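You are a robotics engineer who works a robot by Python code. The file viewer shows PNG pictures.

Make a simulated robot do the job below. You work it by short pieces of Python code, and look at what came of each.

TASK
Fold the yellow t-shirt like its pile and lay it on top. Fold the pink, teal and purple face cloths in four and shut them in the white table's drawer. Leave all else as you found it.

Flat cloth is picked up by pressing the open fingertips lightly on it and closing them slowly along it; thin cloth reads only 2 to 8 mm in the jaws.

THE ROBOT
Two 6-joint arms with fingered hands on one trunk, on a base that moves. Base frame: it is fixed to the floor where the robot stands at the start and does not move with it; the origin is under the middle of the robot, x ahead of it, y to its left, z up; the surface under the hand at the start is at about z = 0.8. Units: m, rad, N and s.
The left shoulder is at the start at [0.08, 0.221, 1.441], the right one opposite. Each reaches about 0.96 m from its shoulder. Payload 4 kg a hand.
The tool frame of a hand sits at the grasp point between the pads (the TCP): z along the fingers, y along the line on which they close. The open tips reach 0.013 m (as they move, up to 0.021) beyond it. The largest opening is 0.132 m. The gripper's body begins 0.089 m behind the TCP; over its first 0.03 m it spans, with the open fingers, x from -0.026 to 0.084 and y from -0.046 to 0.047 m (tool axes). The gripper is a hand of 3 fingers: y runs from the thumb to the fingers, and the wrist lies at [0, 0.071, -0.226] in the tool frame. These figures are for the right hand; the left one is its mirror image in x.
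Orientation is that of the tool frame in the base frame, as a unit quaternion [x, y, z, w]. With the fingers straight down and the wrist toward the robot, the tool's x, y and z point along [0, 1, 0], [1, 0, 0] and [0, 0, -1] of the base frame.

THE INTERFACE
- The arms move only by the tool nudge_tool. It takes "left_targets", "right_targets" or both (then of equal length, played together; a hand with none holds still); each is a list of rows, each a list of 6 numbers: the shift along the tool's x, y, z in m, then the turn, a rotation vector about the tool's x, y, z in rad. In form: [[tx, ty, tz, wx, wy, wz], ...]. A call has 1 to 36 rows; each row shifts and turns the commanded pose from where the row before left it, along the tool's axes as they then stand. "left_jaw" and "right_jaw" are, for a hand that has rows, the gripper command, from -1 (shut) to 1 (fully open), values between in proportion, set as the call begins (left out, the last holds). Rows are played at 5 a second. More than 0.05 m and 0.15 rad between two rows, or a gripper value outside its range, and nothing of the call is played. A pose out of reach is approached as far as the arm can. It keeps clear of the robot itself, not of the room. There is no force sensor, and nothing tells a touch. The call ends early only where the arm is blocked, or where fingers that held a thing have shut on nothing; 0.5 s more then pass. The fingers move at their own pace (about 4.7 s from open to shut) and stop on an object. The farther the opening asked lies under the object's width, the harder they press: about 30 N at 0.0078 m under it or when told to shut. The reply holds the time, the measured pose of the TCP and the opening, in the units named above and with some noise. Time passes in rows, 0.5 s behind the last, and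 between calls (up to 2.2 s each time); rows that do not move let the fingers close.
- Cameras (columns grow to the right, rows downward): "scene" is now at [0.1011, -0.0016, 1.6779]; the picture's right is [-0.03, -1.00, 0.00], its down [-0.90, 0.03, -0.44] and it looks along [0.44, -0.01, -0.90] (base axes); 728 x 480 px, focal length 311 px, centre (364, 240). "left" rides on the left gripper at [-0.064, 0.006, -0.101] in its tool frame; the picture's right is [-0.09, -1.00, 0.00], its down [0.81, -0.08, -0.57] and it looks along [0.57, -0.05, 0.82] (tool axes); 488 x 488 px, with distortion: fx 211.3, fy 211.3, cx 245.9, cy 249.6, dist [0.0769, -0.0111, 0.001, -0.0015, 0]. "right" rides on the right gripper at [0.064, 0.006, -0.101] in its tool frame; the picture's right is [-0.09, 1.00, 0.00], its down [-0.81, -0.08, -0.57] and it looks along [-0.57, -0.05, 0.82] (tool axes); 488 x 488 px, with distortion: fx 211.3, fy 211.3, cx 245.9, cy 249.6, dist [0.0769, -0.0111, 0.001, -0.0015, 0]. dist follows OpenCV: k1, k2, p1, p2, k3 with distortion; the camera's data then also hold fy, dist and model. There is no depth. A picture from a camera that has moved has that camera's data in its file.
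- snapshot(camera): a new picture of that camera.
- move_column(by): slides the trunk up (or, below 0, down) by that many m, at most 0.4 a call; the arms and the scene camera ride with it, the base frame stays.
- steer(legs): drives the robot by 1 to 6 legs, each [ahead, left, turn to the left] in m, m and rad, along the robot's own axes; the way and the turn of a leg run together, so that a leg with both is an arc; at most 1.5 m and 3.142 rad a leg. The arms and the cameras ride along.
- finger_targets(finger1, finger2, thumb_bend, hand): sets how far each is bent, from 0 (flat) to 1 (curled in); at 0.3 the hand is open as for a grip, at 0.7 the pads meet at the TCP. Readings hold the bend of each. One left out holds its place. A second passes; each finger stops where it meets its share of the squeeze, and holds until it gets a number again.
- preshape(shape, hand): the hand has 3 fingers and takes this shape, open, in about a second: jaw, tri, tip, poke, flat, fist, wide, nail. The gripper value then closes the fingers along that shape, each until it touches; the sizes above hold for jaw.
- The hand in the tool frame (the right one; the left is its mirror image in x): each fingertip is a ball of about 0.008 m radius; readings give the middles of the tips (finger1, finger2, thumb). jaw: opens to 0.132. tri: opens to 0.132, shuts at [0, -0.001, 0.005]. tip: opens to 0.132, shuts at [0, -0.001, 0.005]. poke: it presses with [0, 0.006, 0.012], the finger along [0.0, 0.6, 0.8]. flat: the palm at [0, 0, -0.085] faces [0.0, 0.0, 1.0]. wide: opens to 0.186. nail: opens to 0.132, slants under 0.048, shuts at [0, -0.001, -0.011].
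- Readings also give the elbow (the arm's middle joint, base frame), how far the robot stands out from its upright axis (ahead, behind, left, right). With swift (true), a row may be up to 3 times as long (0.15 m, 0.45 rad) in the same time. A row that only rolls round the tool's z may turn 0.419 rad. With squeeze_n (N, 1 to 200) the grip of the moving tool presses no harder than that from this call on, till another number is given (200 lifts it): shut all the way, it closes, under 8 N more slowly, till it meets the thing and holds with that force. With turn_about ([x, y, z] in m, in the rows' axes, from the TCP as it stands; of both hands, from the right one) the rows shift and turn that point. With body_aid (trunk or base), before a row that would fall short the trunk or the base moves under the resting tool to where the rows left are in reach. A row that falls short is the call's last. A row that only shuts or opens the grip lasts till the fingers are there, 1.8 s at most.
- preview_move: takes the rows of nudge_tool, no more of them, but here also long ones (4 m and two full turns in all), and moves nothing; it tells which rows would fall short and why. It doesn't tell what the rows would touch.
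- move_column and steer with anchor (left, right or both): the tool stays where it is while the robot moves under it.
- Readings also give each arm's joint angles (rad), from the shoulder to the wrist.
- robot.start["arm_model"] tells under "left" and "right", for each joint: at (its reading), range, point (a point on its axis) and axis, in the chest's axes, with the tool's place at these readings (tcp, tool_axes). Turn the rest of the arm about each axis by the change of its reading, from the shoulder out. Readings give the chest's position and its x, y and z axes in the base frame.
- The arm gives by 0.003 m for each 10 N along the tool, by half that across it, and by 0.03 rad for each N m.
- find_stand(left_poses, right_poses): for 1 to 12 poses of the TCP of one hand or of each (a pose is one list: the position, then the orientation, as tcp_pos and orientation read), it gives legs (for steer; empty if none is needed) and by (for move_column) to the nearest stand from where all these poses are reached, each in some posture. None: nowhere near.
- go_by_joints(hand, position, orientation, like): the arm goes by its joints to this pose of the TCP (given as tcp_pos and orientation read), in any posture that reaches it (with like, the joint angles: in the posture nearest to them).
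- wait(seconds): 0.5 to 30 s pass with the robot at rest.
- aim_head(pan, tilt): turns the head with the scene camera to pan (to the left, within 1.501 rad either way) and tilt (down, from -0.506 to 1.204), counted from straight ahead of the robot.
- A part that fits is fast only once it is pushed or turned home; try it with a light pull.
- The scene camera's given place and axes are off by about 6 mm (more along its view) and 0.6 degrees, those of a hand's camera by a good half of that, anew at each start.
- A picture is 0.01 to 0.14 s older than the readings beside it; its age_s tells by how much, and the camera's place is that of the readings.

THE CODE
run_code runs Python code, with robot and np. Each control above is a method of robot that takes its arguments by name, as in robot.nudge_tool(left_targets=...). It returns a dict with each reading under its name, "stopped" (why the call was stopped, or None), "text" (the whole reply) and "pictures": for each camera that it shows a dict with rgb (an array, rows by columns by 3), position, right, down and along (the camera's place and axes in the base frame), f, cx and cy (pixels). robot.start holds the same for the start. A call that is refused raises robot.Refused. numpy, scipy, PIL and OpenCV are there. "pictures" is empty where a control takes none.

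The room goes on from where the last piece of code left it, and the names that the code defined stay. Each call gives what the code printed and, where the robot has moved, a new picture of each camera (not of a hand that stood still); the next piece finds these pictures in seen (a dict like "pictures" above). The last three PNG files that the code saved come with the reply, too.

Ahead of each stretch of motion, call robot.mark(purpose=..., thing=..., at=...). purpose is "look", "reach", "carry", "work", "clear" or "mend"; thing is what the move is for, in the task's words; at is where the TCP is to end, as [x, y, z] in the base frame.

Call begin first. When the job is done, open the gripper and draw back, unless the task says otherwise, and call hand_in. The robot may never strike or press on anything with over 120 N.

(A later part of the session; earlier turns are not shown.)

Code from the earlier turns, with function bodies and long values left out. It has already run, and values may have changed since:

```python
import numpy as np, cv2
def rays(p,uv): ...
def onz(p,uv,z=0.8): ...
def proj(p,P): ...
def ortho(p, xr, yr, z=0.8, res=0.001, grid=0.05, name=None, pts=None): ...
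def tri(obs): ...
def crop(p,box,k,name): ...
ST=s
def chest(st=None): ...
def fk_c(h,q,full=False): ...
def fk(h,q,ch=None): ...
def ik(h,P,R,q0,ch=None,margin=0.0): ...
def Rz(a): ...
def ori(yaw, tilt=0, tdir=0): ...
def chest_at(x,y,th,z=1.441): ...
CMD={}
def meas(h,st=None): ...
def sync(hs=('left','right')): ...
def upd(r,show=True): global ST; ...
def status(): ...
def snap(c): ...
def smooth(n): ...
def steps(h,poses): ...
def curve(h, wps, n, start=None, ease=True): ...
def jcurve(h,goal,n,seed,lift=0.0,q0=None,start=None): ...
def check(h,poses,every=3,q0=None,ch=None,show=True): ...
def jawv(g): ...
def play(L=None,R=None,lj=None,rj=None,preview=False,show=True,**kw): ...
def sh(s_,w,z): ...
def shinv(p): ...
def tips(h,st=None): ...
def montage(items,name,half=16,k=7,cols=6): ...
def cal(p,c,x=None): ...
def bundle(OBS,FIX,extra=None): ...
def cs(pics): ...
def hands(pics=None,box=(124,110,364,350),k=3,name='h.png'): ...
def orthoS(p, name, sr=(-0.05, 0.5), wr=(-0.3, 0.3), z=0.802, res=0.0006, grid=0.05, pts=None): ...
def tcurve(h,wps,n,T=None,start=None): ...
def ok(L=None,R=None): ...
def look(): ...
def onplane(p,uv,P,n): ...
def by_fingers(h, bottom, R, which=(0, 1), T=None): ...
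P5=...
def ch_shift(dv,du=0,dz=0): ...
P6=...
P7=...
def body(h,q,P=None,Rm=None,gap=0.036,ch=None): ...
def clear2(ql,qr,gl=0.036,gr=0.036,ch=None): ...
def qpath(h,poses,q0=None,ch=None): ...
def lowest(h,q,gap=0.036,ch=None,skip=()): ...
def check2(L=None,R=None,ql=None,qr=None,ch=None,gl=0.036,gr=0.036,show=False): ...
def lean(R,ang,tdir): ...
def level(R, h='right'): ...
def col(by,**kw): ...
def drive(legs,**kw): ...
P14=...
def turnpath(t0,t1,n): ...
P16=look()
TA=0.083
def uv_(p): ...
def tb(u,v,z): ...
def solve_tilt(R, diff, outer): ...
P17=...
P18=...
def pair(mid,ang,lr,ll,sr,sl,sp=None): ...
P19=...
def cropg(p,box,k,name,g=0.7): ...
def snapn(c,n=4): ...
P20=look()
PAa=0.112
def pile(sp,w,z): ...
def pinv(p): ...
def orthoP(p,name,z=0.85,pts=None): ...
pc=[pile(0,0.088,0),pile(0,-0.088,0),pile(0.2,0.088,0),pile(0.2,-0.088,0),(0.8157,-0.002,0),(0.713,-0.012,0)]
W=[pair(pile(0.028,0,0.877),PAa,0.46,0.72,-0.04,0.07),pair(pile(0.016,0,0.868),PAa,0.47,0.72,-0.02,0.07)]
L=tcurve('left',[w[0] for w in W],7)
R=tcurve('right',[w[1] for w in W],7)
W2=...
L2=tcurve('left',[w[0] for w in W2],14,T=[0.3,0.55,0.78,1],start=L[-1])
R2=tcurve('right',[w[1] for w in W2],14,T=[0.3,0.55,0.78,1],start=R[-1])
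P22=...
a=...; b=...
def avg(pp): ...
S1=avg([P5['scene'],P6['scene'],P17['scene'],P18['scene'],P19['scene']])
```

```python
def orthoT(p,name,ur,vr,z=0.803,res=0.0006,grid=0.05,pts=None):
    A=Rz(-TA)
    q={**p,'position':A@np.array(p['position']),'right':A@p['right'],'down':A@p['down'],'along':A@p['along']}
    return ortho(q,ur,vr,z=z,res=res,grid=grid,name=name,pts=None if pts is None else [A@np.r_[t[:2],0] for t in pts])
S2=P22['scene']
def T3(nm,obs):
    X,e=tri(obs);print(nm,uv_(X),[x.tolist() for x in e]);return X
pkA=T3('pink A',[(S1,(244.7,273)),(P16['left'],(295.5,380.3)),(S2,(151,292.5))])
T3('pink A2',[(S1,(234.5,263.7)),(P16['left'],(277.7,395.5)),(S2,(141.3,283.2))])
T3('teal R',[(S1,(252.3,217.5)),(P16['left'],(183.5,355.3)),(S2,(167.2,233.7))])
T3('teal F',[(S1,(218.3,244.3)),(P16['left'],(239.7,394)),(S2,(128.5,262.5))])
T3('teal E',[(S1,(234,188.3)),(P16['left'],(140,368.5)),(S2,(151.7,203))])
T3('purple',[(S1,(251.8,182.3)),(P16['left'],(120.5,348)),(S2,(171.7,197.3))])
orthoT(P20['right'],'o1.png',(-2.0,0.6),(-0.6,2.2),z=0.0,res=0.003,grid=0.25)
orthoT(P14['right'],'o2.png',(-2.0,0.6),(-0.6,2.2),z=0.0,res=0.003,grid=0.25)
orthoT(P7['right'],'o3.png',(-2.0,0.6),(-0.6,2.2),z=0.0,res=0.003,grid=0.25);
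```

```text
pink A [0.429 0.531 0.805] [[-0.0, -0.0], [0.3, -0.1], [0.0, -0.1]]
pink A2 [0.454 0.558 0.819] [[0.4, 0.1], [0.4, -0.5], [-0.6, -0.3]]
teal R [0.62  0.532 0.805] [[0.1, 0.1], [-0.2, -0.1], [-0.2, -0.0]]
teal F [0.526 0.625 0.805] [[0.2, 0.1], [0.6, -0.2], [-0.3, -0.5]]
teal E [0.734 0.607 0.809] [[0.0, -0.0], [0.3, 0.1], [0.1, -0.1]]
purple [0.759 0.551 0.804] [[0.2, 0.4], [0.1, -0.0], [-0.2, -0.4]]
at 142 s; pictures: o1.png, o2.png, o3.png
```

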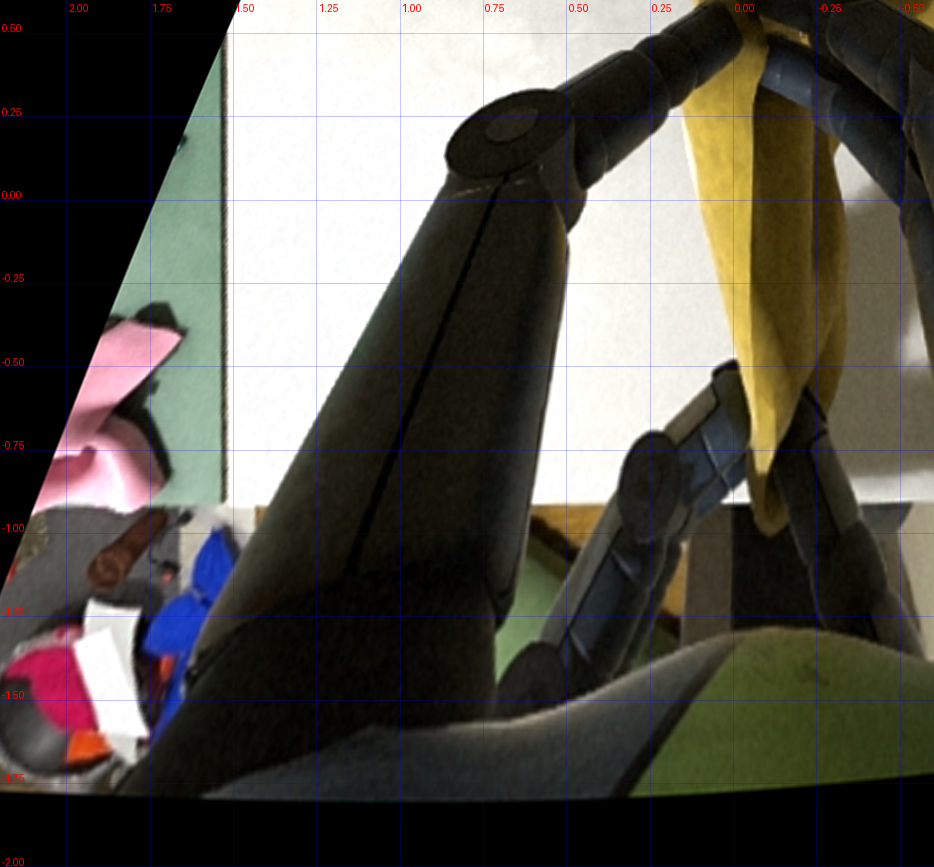

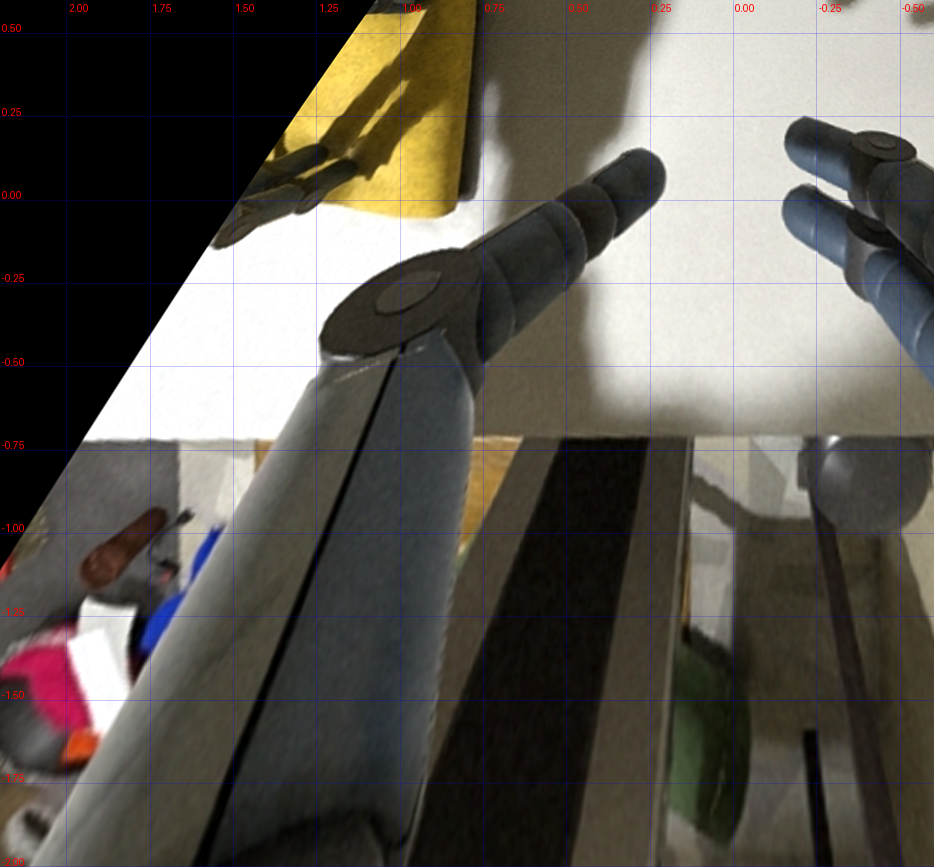

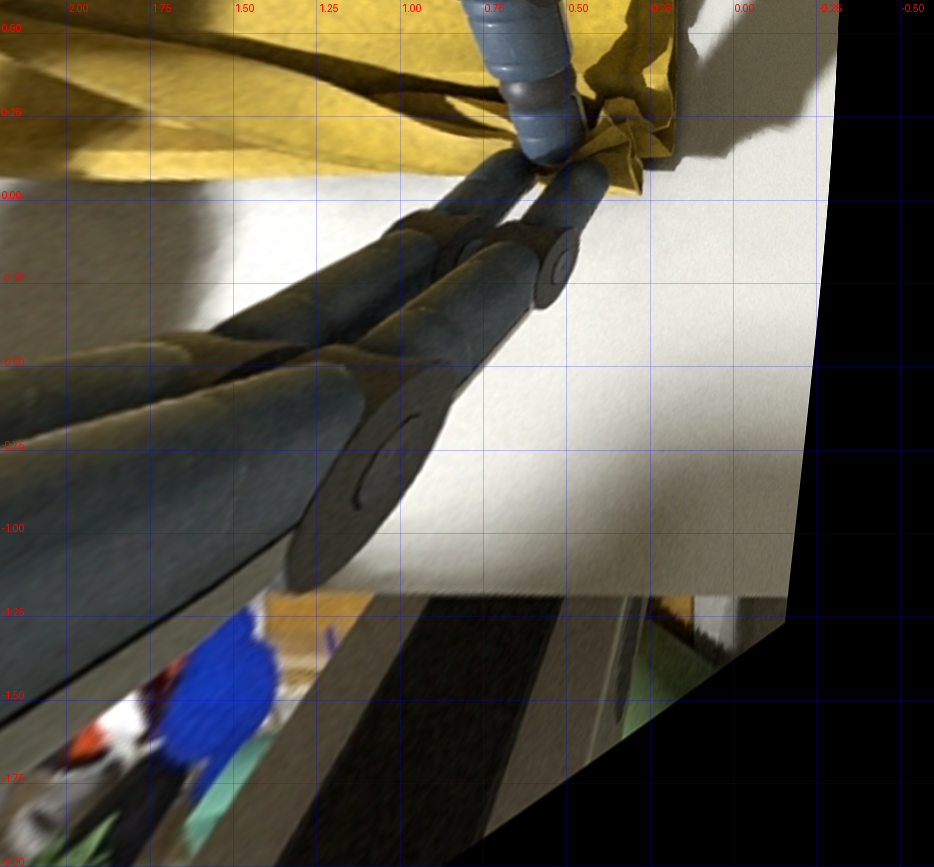

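```python
robot.mark(purpose='reach',thing='pink face cloth',at=tb(0.72,0.25,0.96).tolist())
r=drive([[-0.08,0.2,0.0],[-0.01,0.32,0.0]])
print(uv_(ST['chest position']))
P23=look();S3=snapn('scene')
orthoT(S3,'o1.png',(0.22,0.95),(0.4,0.95),z=0.815,res=0.0006)
cropg(S3,(230,255,350,345),10,'c1.png',g=1.3)
```

```text
left p [0.5731 0.3049 0.9622] dp(mm) [ 0.  -2.1  1.5] drot [-0.004 -0.     0.005] gap 0.0302 q [-0.7, 0.36, 0.0, 1.38, 0.27, -0.73, 1.97]
right p [0.6875 0.3164 0.9606] dp(mm) [-1.  -3.1  0.1] drot [ 0.003 -0.001  0.004] gap 0.0288 q [0.08, 0.51, 0.0, 1.25, 0.76, -1.44, 1.31]
t 145.6 base [-0.0707, 0.4401, 0.08] chest z 1.441
[-0.026  0.449  1.441]
at 146 s; pictures: scene, right, left, o1.png, c1.png
```

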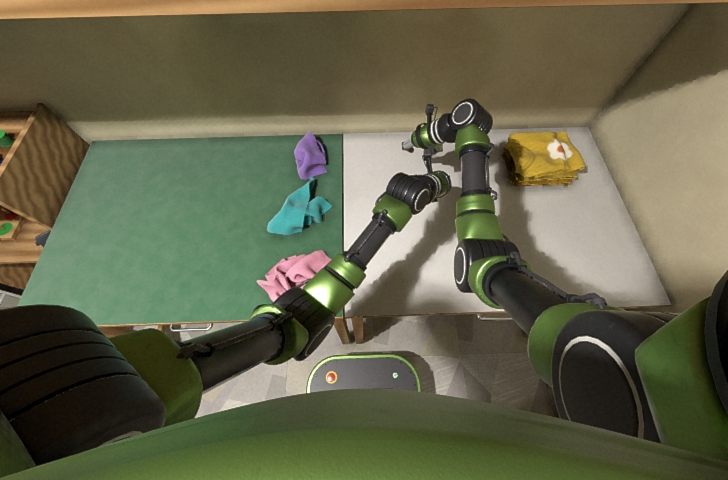

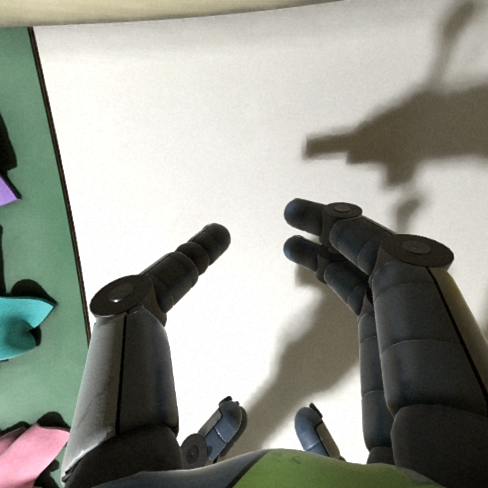

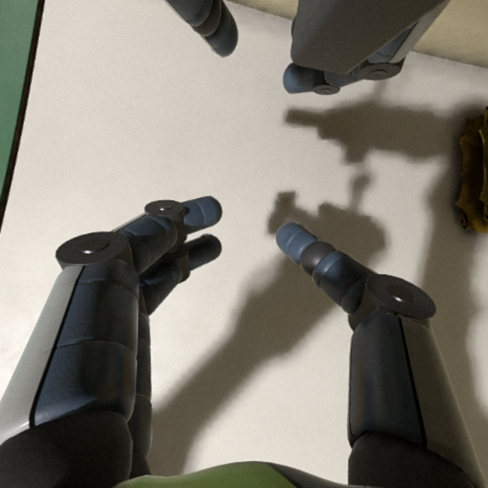

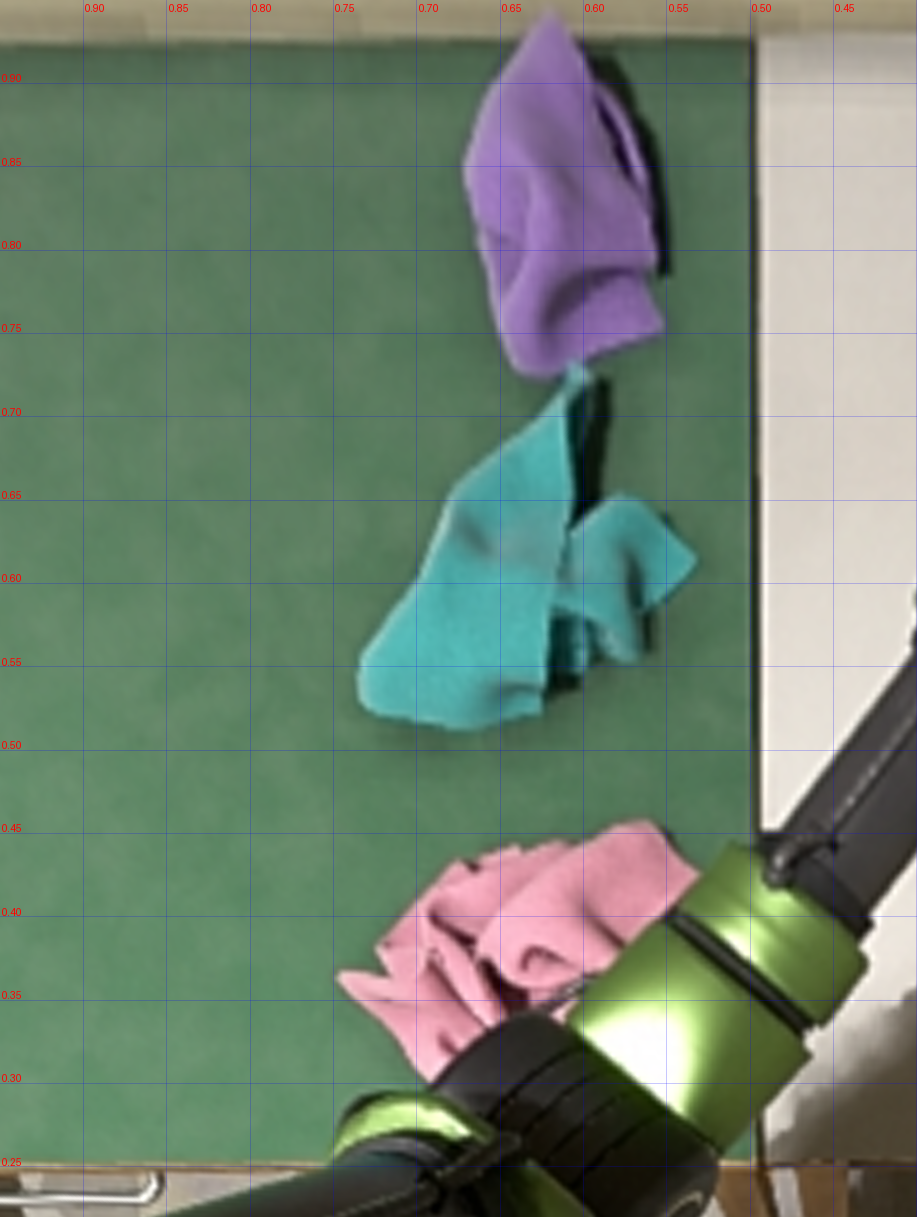

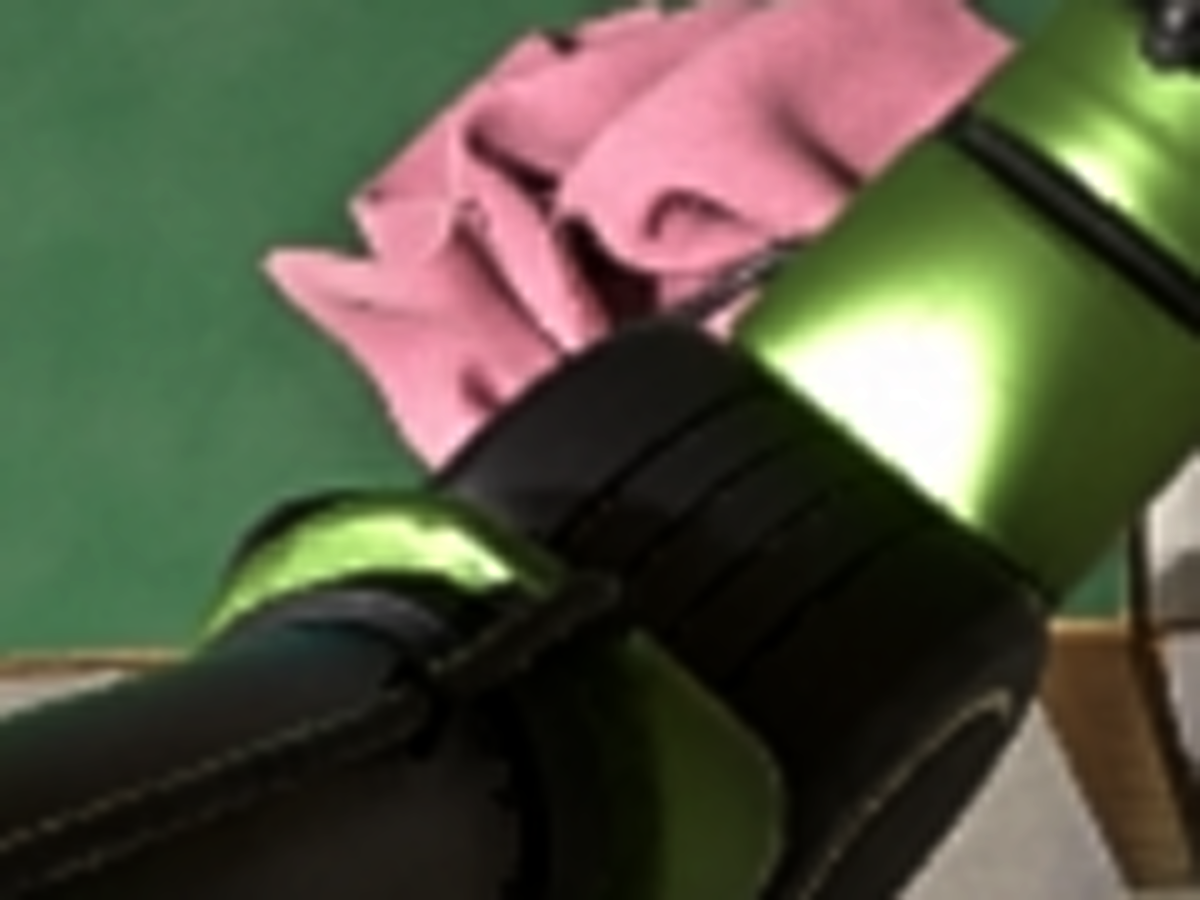

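```python
RTT=TA-np.pi/2
Rr=solve_tilt(ori(TA-np.pi/2+0.05),0.003,'fingers')
gr=(tb(0.427,0.546,0.8125),Rr)
hr=(gr[0]+[0,0,0.06],Rr)
hl=(tb(0.44,0.80,0.96),lean(ori(TA+np.pi/2,0.2,TA),0.6,RTT))
L=tcurve('left',[(tb(0.54,0.52,0.99),lean(ori(TA+np.pi/2,0.45,TA),0.3,RTT)),hl],20)
R=[CMD['right']]*4+tcurve('right',[(tb(0.55,0.43,0.94),ori(TA-np.pi/2,0.2,TA)),hr],18)
check2(L,R)
if ok(L,R):
    robot.mark(purpose='reach',thing='pink face cloth',at=gr[0].tolist())
    r=play(L,R,lj=0.036,rj=0.03)
    P24=look();hands(P24,box=(0,40,400,440),k=2)
    orthoT(P24['right'],'o1.png',(0.3,0.52),(0.46,0.70),z=0.808,res=0.0003,grid=0.02,pts=tips('right'))
```

```text
left err 47.4mm@19 dq 0.10 margin 0.00(j5) low (0.923, 'tip') umax 0.615 vmin 0.206 top 1.13 end [0.69, 0.17, 0.0, 1.56, 1.34, -2.01, 1.44]
right err 0.0mm@21 dq 0.08 margin 0.51(j5) low (0.859, 'tip') umax 0.742 vmin 0.130 top 1.23 end [-0.56, 0.19, 0.0, 1.54, 0.64, -1.36, 2.06]
clearance (0.025, 'cam', 'flange') @ 0
left hand would fall short: row 17, 18, 19, 20 (row 17: joint 5 at its end (1 is at the shoulder); short by 0.01 m and 0.017 rad; the last pose is in reach with the trunk moved by -0.45 m; with body_aid the robot looks for a place from which the rows are in reach)
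left fingertips at the last pose, as now bent (base frame): [[0.381, 0.848, 0.943], [0.358, 0.844, 0.939], [0.372, 0.808, 0.968]]
right fingertips at the last pose, as now bent (base frame): [[0.394, 0.554, 0.867], [0.37, 0.55, 0.867], [0.376, 0.599, 0.869]]
at 146 s; pictures: scene
```

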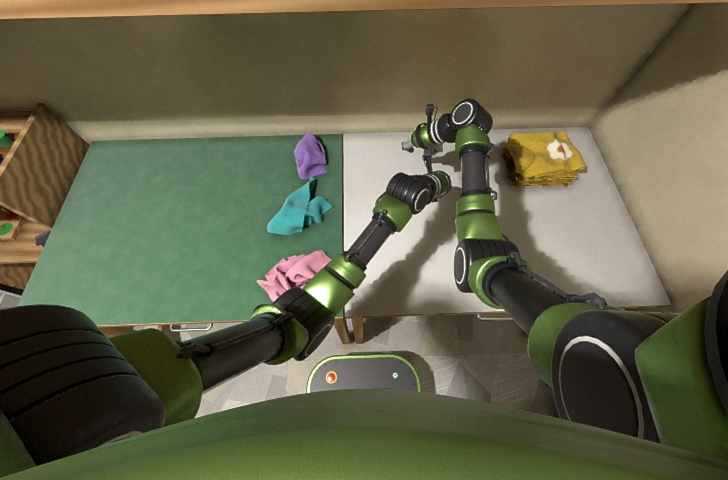

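```python
hl=(tb(0.44,0.79,0.97),lean(ori(2.75),0.5,RTT))
L=tcurve('left',[(tb(0.54,0.52,1.0),lean(ori(2.1,0.35,TA),0.25,RTT)),hl],20)
R=[CMD['right']]*4+tcurve('right',[(tb(0.55,0.43,0.94),ori(TA-np.pi/2,0.2,TA)),hr],18)
check2(L,R)
if ok(L,R):
    robot.mark(purpose='reach',thing='pink face cloth',at=gr[0].tolist())
    r=play(L,R,lj=0.036,rj=0.03)
    P24=look();hands(P24,box=(0,40,400,440),k=2)
    orthoT(P24['right'],'o1.png',(0.3,0.52),(0.46,0.70),z=0.808,res=0.0003,grid=0.02,pts=tips('right'))
```

```text
left err 0.0mm@16 dq 0.09 margin 0.32(j5) low (0.94, 'tip') umax 0.615 vmin 0.206 top 1.13 end [0.67, 0.12, 0.0, 1.79, 1.02, -1.69, 2.43]
right err 0.0mm@21 dq 0.08 margin 0.51(j5) low (0.859, 'tip') umax 0.742 vmin 0.130 top 1.23 end [-0.56, 0.19, 0.0, 1.54, 0.64, -1.36, 2.06]
clearance (0.025, 'cam', 'flange') @ 0
every row is in reach
left fingertips at the last pose, as now bent (base frame): [[0.354, 0.834, 0.954], [0.345, 0.815, 0.964], [0.393, 0.81, 0.97]]
right fingertips at the last pose, as now bent (base frame): [[0.394, 0.554, 0.867], [0.37, 0.55, 0.867], [0.376, 0.599, 0.869]]
left p [0.3702 0.8196 0.9679] dp(mm) [-2.8 -4.2 -2.1] drot [-0.005 -0.005  0.003] gap 0.036 q [0.67, 0.09, 0.0, 1.82, 1.02, -1.69, 2.43]
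right p [0.3786 0.5748 0.8729] dp(mm) [-1.7 -4.7  0.4] drot [ 0.    -0.003  0.005] gap 0.0288 q [-0.56, 0.17, 0.0, 1.57, 0.64, -1.37, 2.06]
t 151.3 base [-0.0707, 0.4401, 0.08] chest z 1.441
at 151 s; pictures: scene, right, left, h.png, o1.png
```

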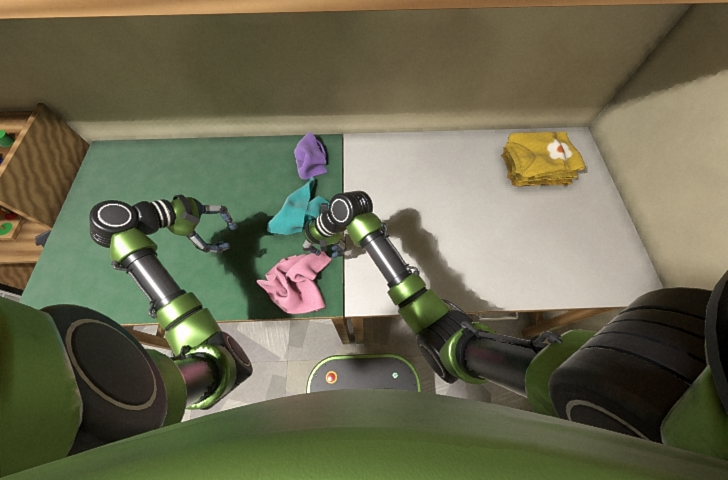

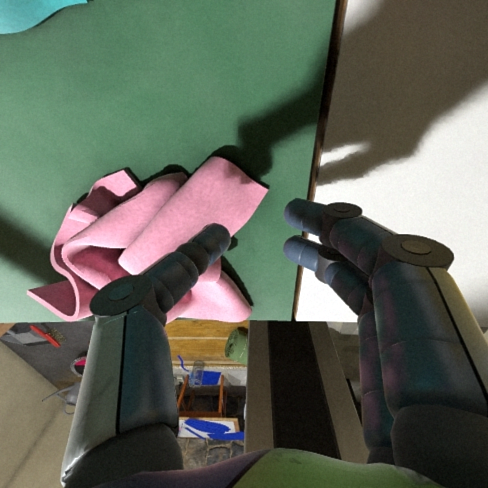

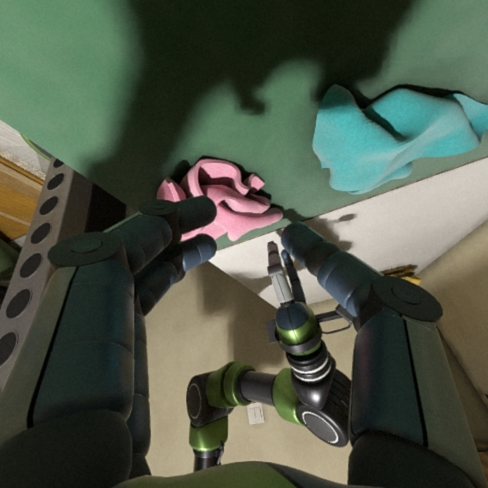

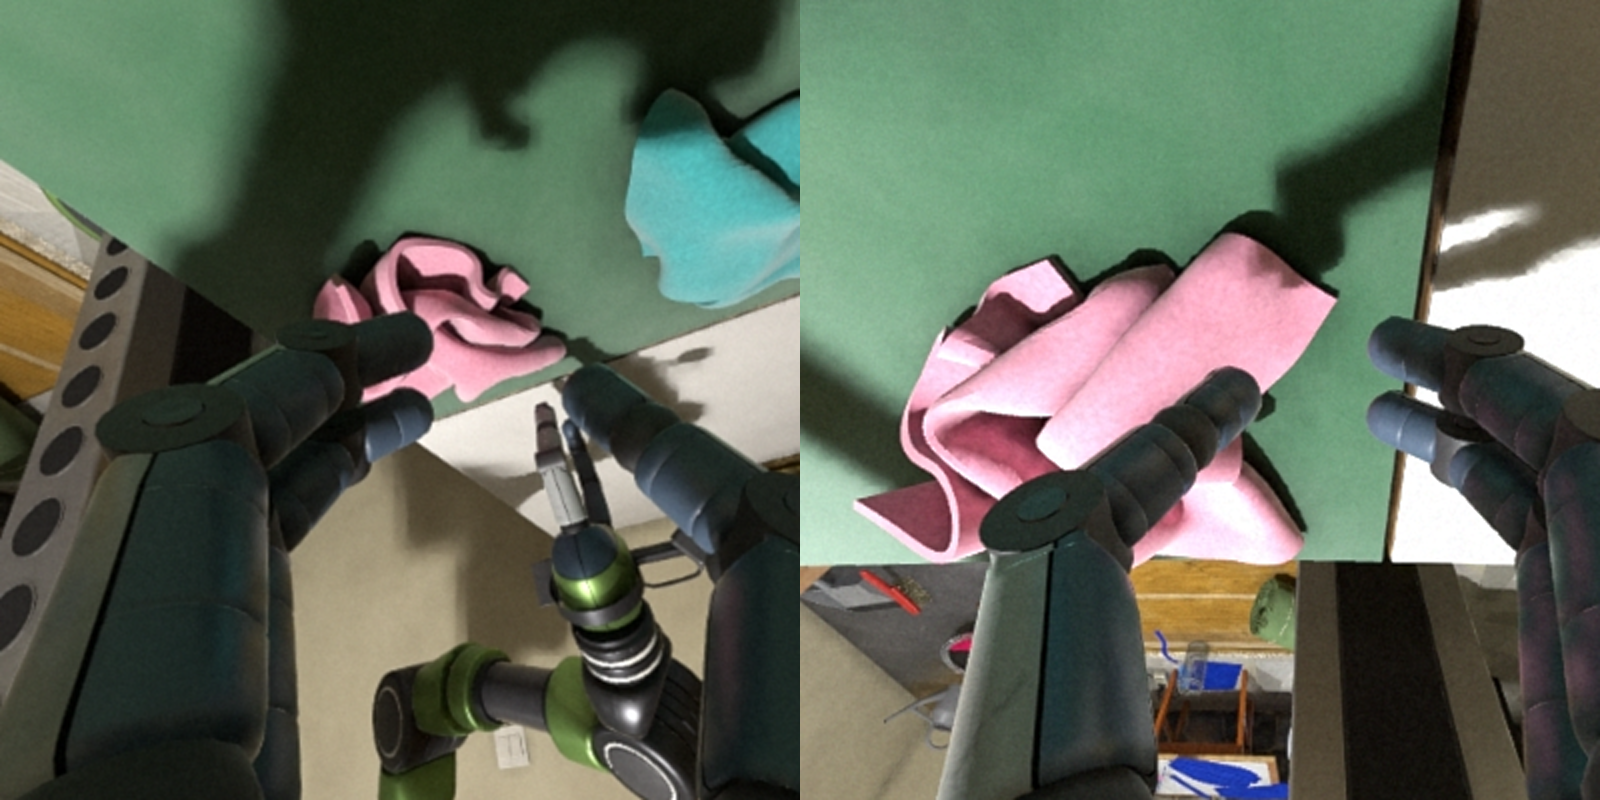

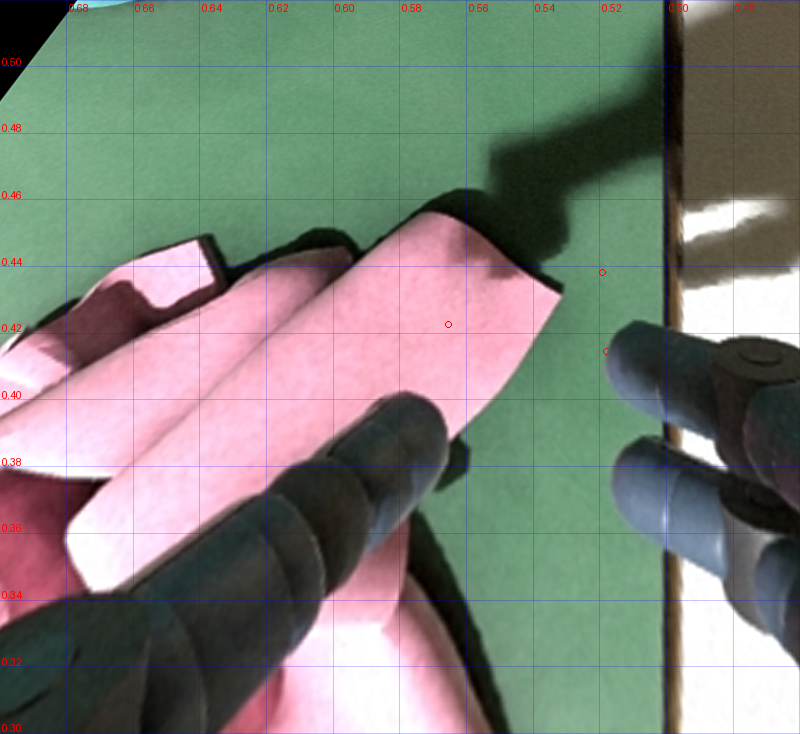

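```python
sync()
def tipsT(g): return [[0.012,g/2+0.008,0.005],[-0.012,g/2+0.008,0.005],[0,-g/2-0.009,0.004]]
def corner_pose(h,tip,out,outer,gap=0.032,inside=0.0,diff=0.003,press=0.002,fl=0.0,ztab=0.8):
    # tip: (u,v); out: outward direction angle in the table frame; outer: which side stands at the tip
    yaw=out+TA+(0 if outer=='fingers' else np.pi)
    R=solve_tilt(ori(yaw,fl,TA),diff,outer);T=tipsT(gap)
    d=np.array([np.cos(out),np.sin(out)]);q=np.array(tip[:2])-inside*d
    return by_fingers(h,tb(q[0],q[1],ztab-press),R,(0,1) if outer=='fingers' else (2,),T)
def showtips(g,gap):
    print([np.round(uv_(g[0]+g[1]@np.array(t))-[0,0,0.008],3).tolist() for t in tipsT(gap)])
A=uv_(onz(P24['right'],[(268.3,189)],0.804)[0]);print(A)
gr=corner_pose('right',A,-1.12,'fingers',gap=0.034,inside=0.002);showtips(gr,0.034)
R=curve('right',[(gr[0]+[0,0,0.022],gr[1]),(gr[0]+[0,0,0.006],gr[1]),gr],10)
check2(None,R)
robot.mark(purpose='reach',thing='pink face cloth',at=gr[0].tolist())
r=play(None,R,rj=0.034);a=snap('right')
dz=meas('right')[0][2]-CMD['right'][0][2]
if 0.001<dz<0.006:
    r=play(None,[CMD['right']]*6,rj=0);print(ST['right_fingertips'])
P25=look();hands({'left':a,'right':P25['right']})
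```

```text
[0.43  0.531 0.804]
[[0.44, 0.538, 0.798], [0.418, 0.528, 0.798], [0.407, 0.579, 0.801]]
right err 0.0mm@6 dq 0.07 margin 0.51(j5) low (0.798, 'tip') umax 0.511 vmin 0.159 top 0.00 end [-0.57, 0.28, 0.0, 1.24, 0.74, -1.45, 1.62]
clearance (0.173, 'tip', 'palm') @ 4
left p [0.3697 0.8191 0.9681] dp(mm) [-0.5 -0.5  0.2] drot [0. 0. 0.] gap 0.036 q [0.67, 0.1, 0.0, 1.82, 1.02, -1.69, 2.43]
right p [0.371  0.5885 0.818 ] dp(mm) [0.1 0.6 6.1] drot [ 0.013  0.004 -0.004] gap 0.0349 q [-0.56, 0.26, 0.0, 1.27, 0.75, -1.47, 1.63]
t 153.7 base [-0.0707, 0.44, 0.08] chest z 1.4411
at 154 s; pictures: scene, right, h.png
```

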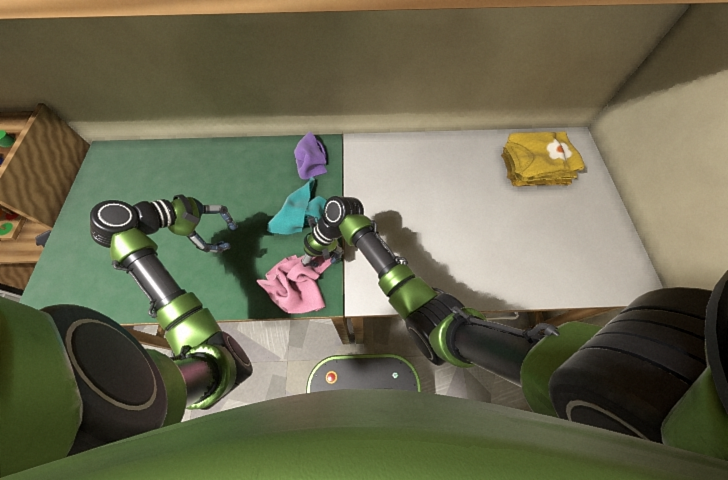

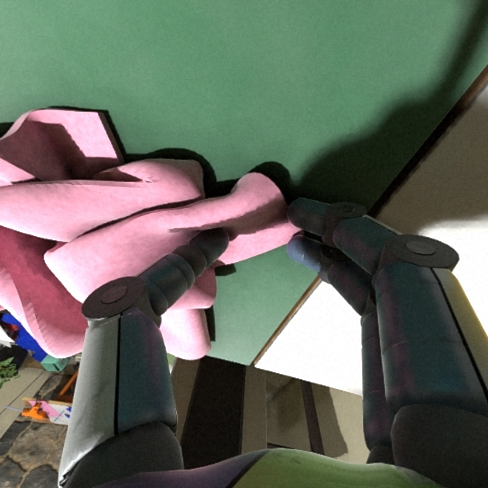

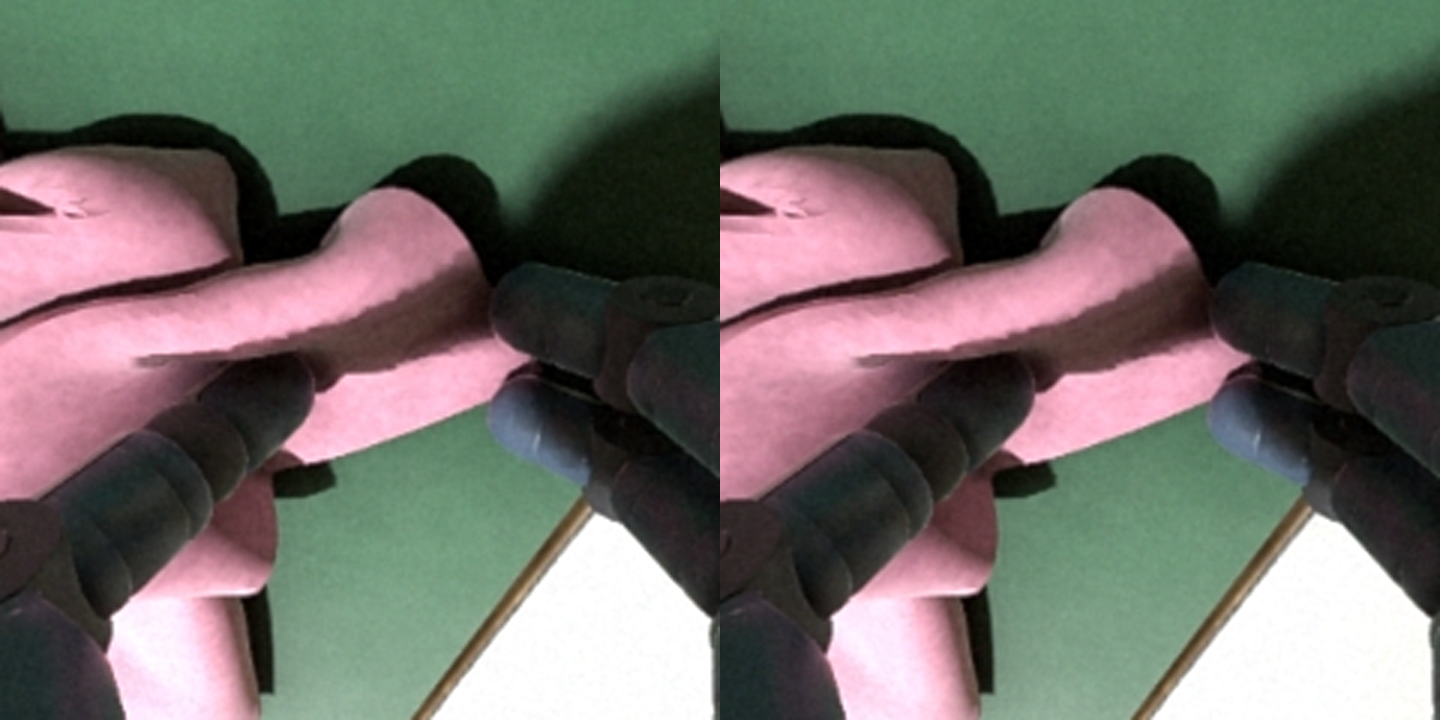

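```python
gr=corner_pose('right',A,-1.12,'fingers',gap=0.034,inside=0.002,diff=0.0055,press=0.001);showtips(gr,0.034)
R=curve('right',[gr],2)+[gr]*6
r=play(None,R,rj=0);print(ST['right_fingertips'])
P25=look();hands(P25,box=(100,100,400,400))
```

```text
[[0.44, 0.538, 0.799], [0.418, 0.528, 0.799], [0.407, 0.578, 0.804]]
left p [0.3701 0.8196 0.9679] dp(mm) [-0.1  0.   0. ] drot [-0.001  0.002 -0.   ] gap 0.036 q [0.67, 0.1, 0.0, 1.82, 1.02, -1.69, 2.43]
right p [0.3712 0.5879 0.8154] dp(mm) [0.2 0.3 1.3] drot [ 0.01   0.004 -0.005] gap 0.0083 q [-0.54, 0.26, 0.0, 1.26, 0.8, -1.47, 1.6]
t 155.9 base [-0.0707, 0.4401, 0.08] chest z 1.4408
[[0.0118, -0.0034, 0.0023], [-0.0115, -0.0012, 0.0029], [-0.0001, -0.0181, 0.0027]]
at 156 s; pictures: scene, right, h.png
```

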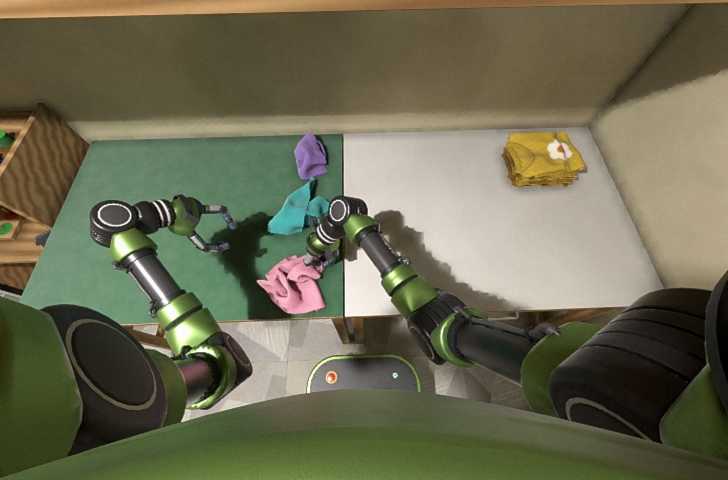

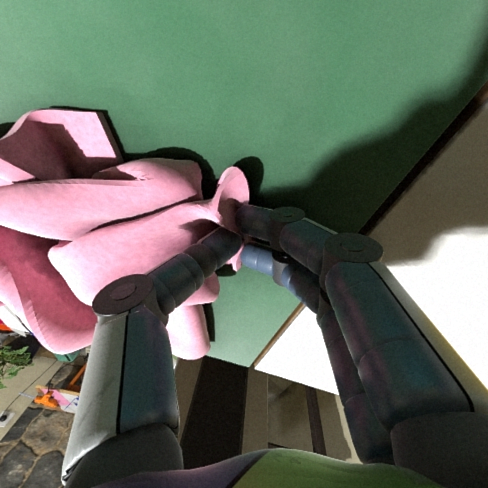

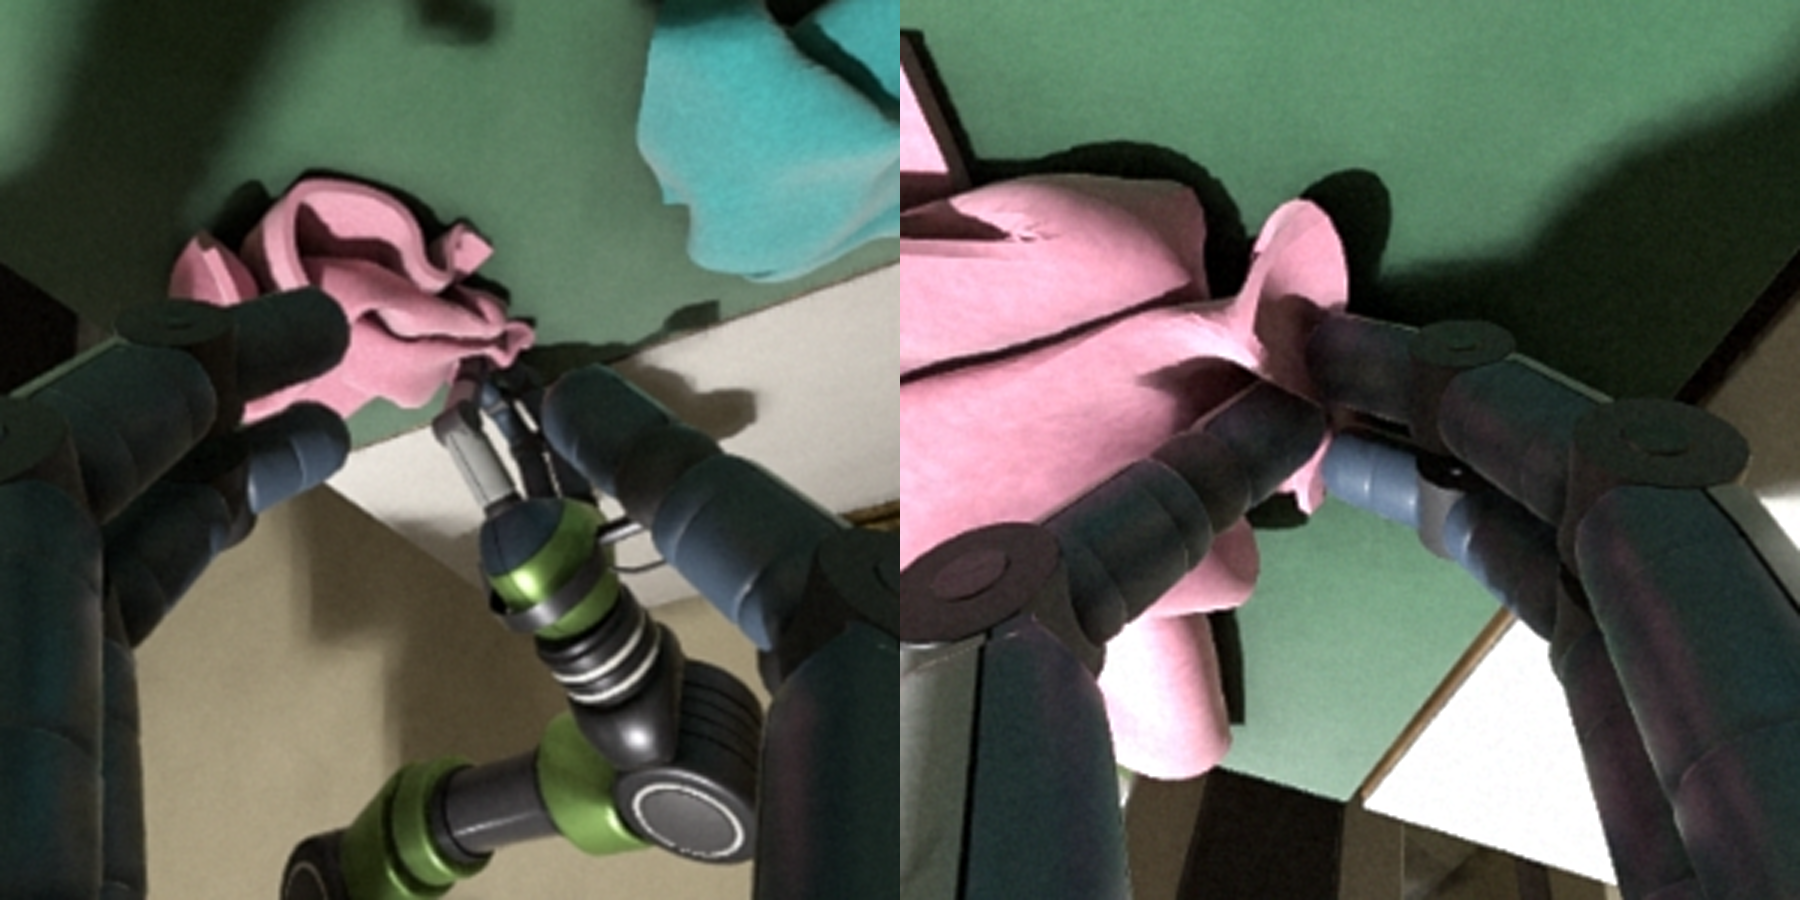

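```python
p,R_=CMD['right']
W=[(p+[0,0,0.05],R_),(tb(0.42,0.55,1.0),ori(-1.0,0.3,TA)),(tb(0.45,0.47,1.17),ori(-0.9,0.85,TA+0.3))]
R=tcurve('right',W,18,T=[0.17,0.52,1])
check2(None,R,gr=0)
if ok(None,R):
    robot.mark(purpose='work',thing='pink face cloth',at=W[-1][0].tolist())
    r=play(None,R)
    P26=look();cropg(P26['scene'],(270,120,430,320),6,'c1.png',g=1.2);cropg(P26['left'],(120,160,380,488),3,'c2.png',g=1)
```

```text
right err 0.0mm@7 dq 0.11 margin 0.13(j3) low (0.803, 'tip') umax 0.515 vmin 0.159 top 0.00 end [-0.45, 0.11, 0.0, 2.43, 0.59, -1.8, 1.5]
clearance (0.176, 'tip', 'cam') @ 4
every row is in reach
right fingertips at the last pose, as now bent (base frame): [[0.416, 0.513, 1.176], [0.404, 0.501, 1.159], [0.402, 0.518, 1.166]]
left p [0.3704 0.8195 0.9681] dp(mm) [ 0.2 -0.1  0.2] drot [0. 0. 0.] gap 0.036 q [0.67, 0.1, 0.0, 1.82, 1.02, -1.69, 2.43]
right p [0.4102 0.504  1.17  ] dp(mm) [ 0.7 -1.7  0. ] drot [-0.     0.    -0.002] gap 0.0079 q [-0.45, 0.1, 0.0, 2.45, 0.59, -1.8, 1.5]
t 160.2 base [-0.0707, 0.4401, 0.08] chest z 1.441
at 161 s; pictures: scene, right, c1.png, c2.png
```

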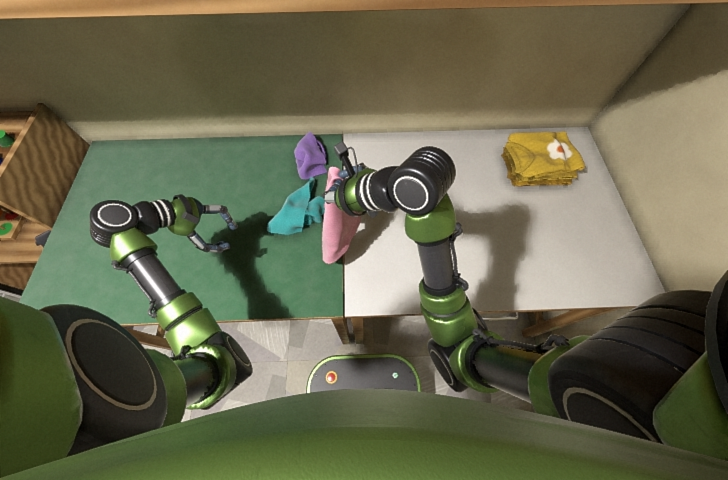

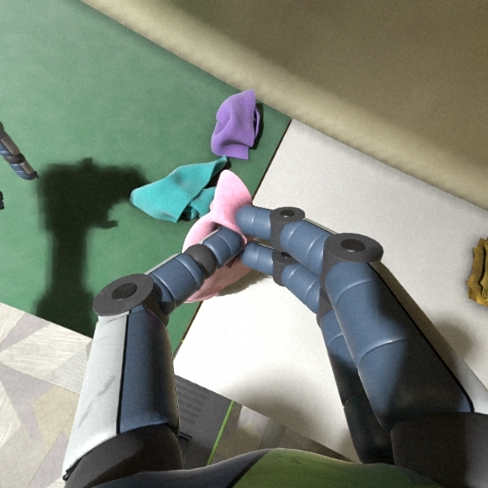

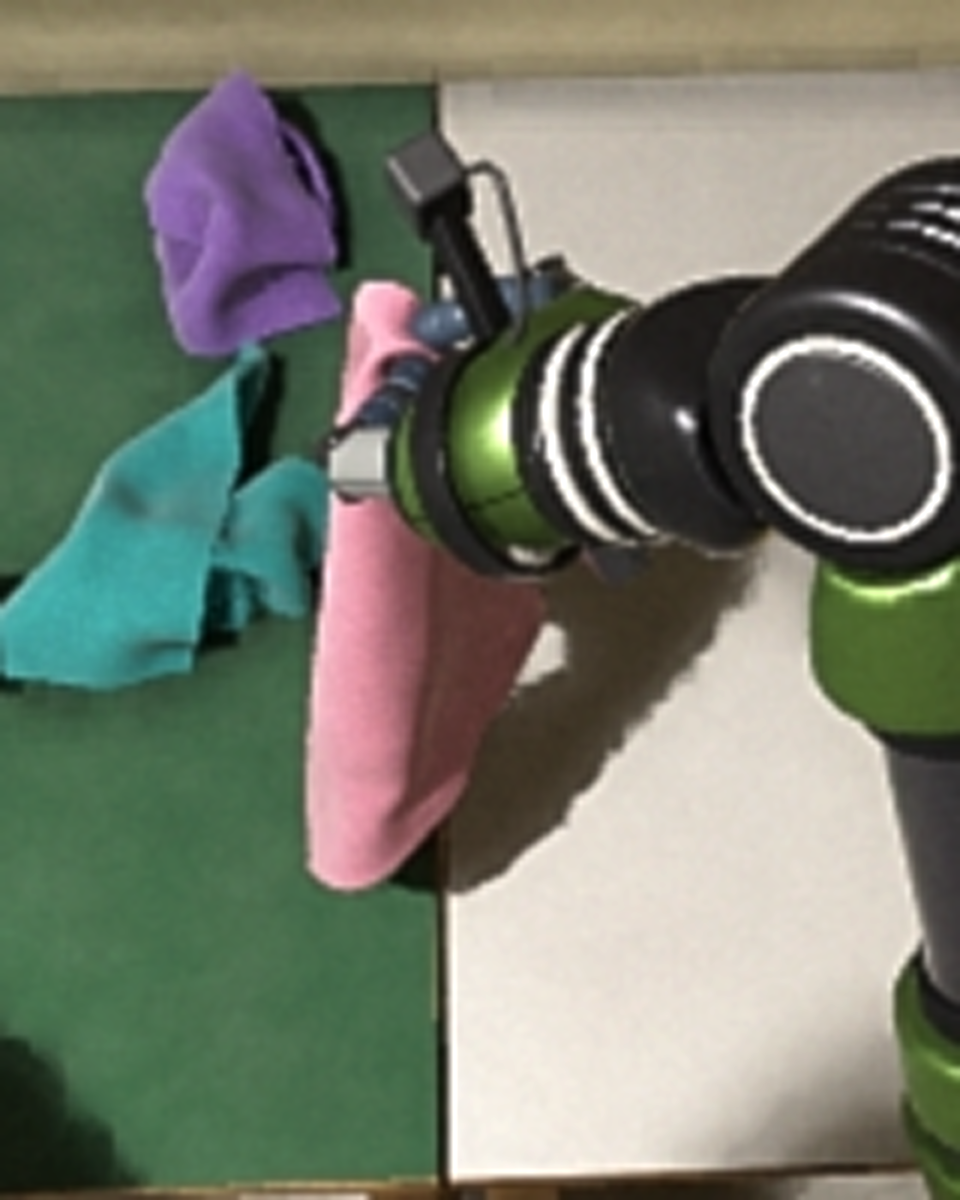

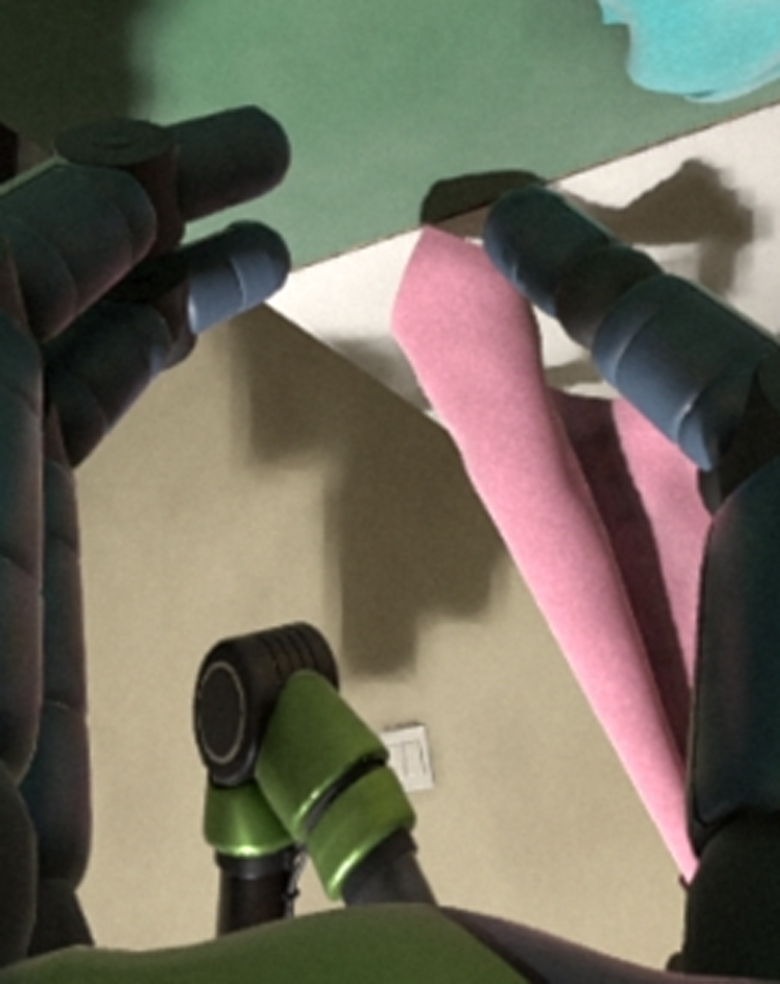

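```python
hl=(tb(0.50,0.76,0.97),lean(ori(2.75),0.62,RTT+0.1))
L=curve('left',[hl],8)+[hl]*4
check2(L,None,gl=0.1,gr=0)
if ok(L):
    robot.mark(purpose='reach',thing='pink face cloth',at=hl[0].tolist())
    r=play(L,None,lj=0.1)
    P27=look();cropg(P27['left'],(120,160,380,488),3,'c2.png',g=1);cropg(P27['right'],(150,150,300,330),6,'c3.png',g=1.3)
```

```text
left err 0.0mm@0 dq 0.03 margin 0.33(j5) low (0.934, 'tip') umax 0.568 vmin 0.600 top 1.04 end [0.58, 0.19, 0.0, 1.64, 1.11, -1.54, 2.44]
clearance (0.266, 'upper', 'palm') @ 6
every row is in reach
left fingertips at the last pose, as now bent (base frame): [[0.417, 0.813, 0.952], [0.407, 0.794, 0.964], [0.46, 0.789, 0.975]]
left p [0.4353 0.799  0.9697] dp(mm) [ 0.   0.2 -0.3] drot [0.003 0.009 0.002] gap 0.1015 q [0.58, 0.18, 0.0, 1.66, 1.1, -1.55, 2.45]
right p [0.4103 0.5041 1.1698] dp(mm) [ 0.8 -1.6 -0.2] drot [ 0.001  0.002 -0.002] gap 0.0079 q [-0.45, 0.1, 0.0, 2.45, 0.59, -1.8, 1.5]
t 165.5 base [-0.0707, 0.4401, 0.08] chest z 1.441
at 166 s; pictures: scene, left, c2.png, c3.png
```

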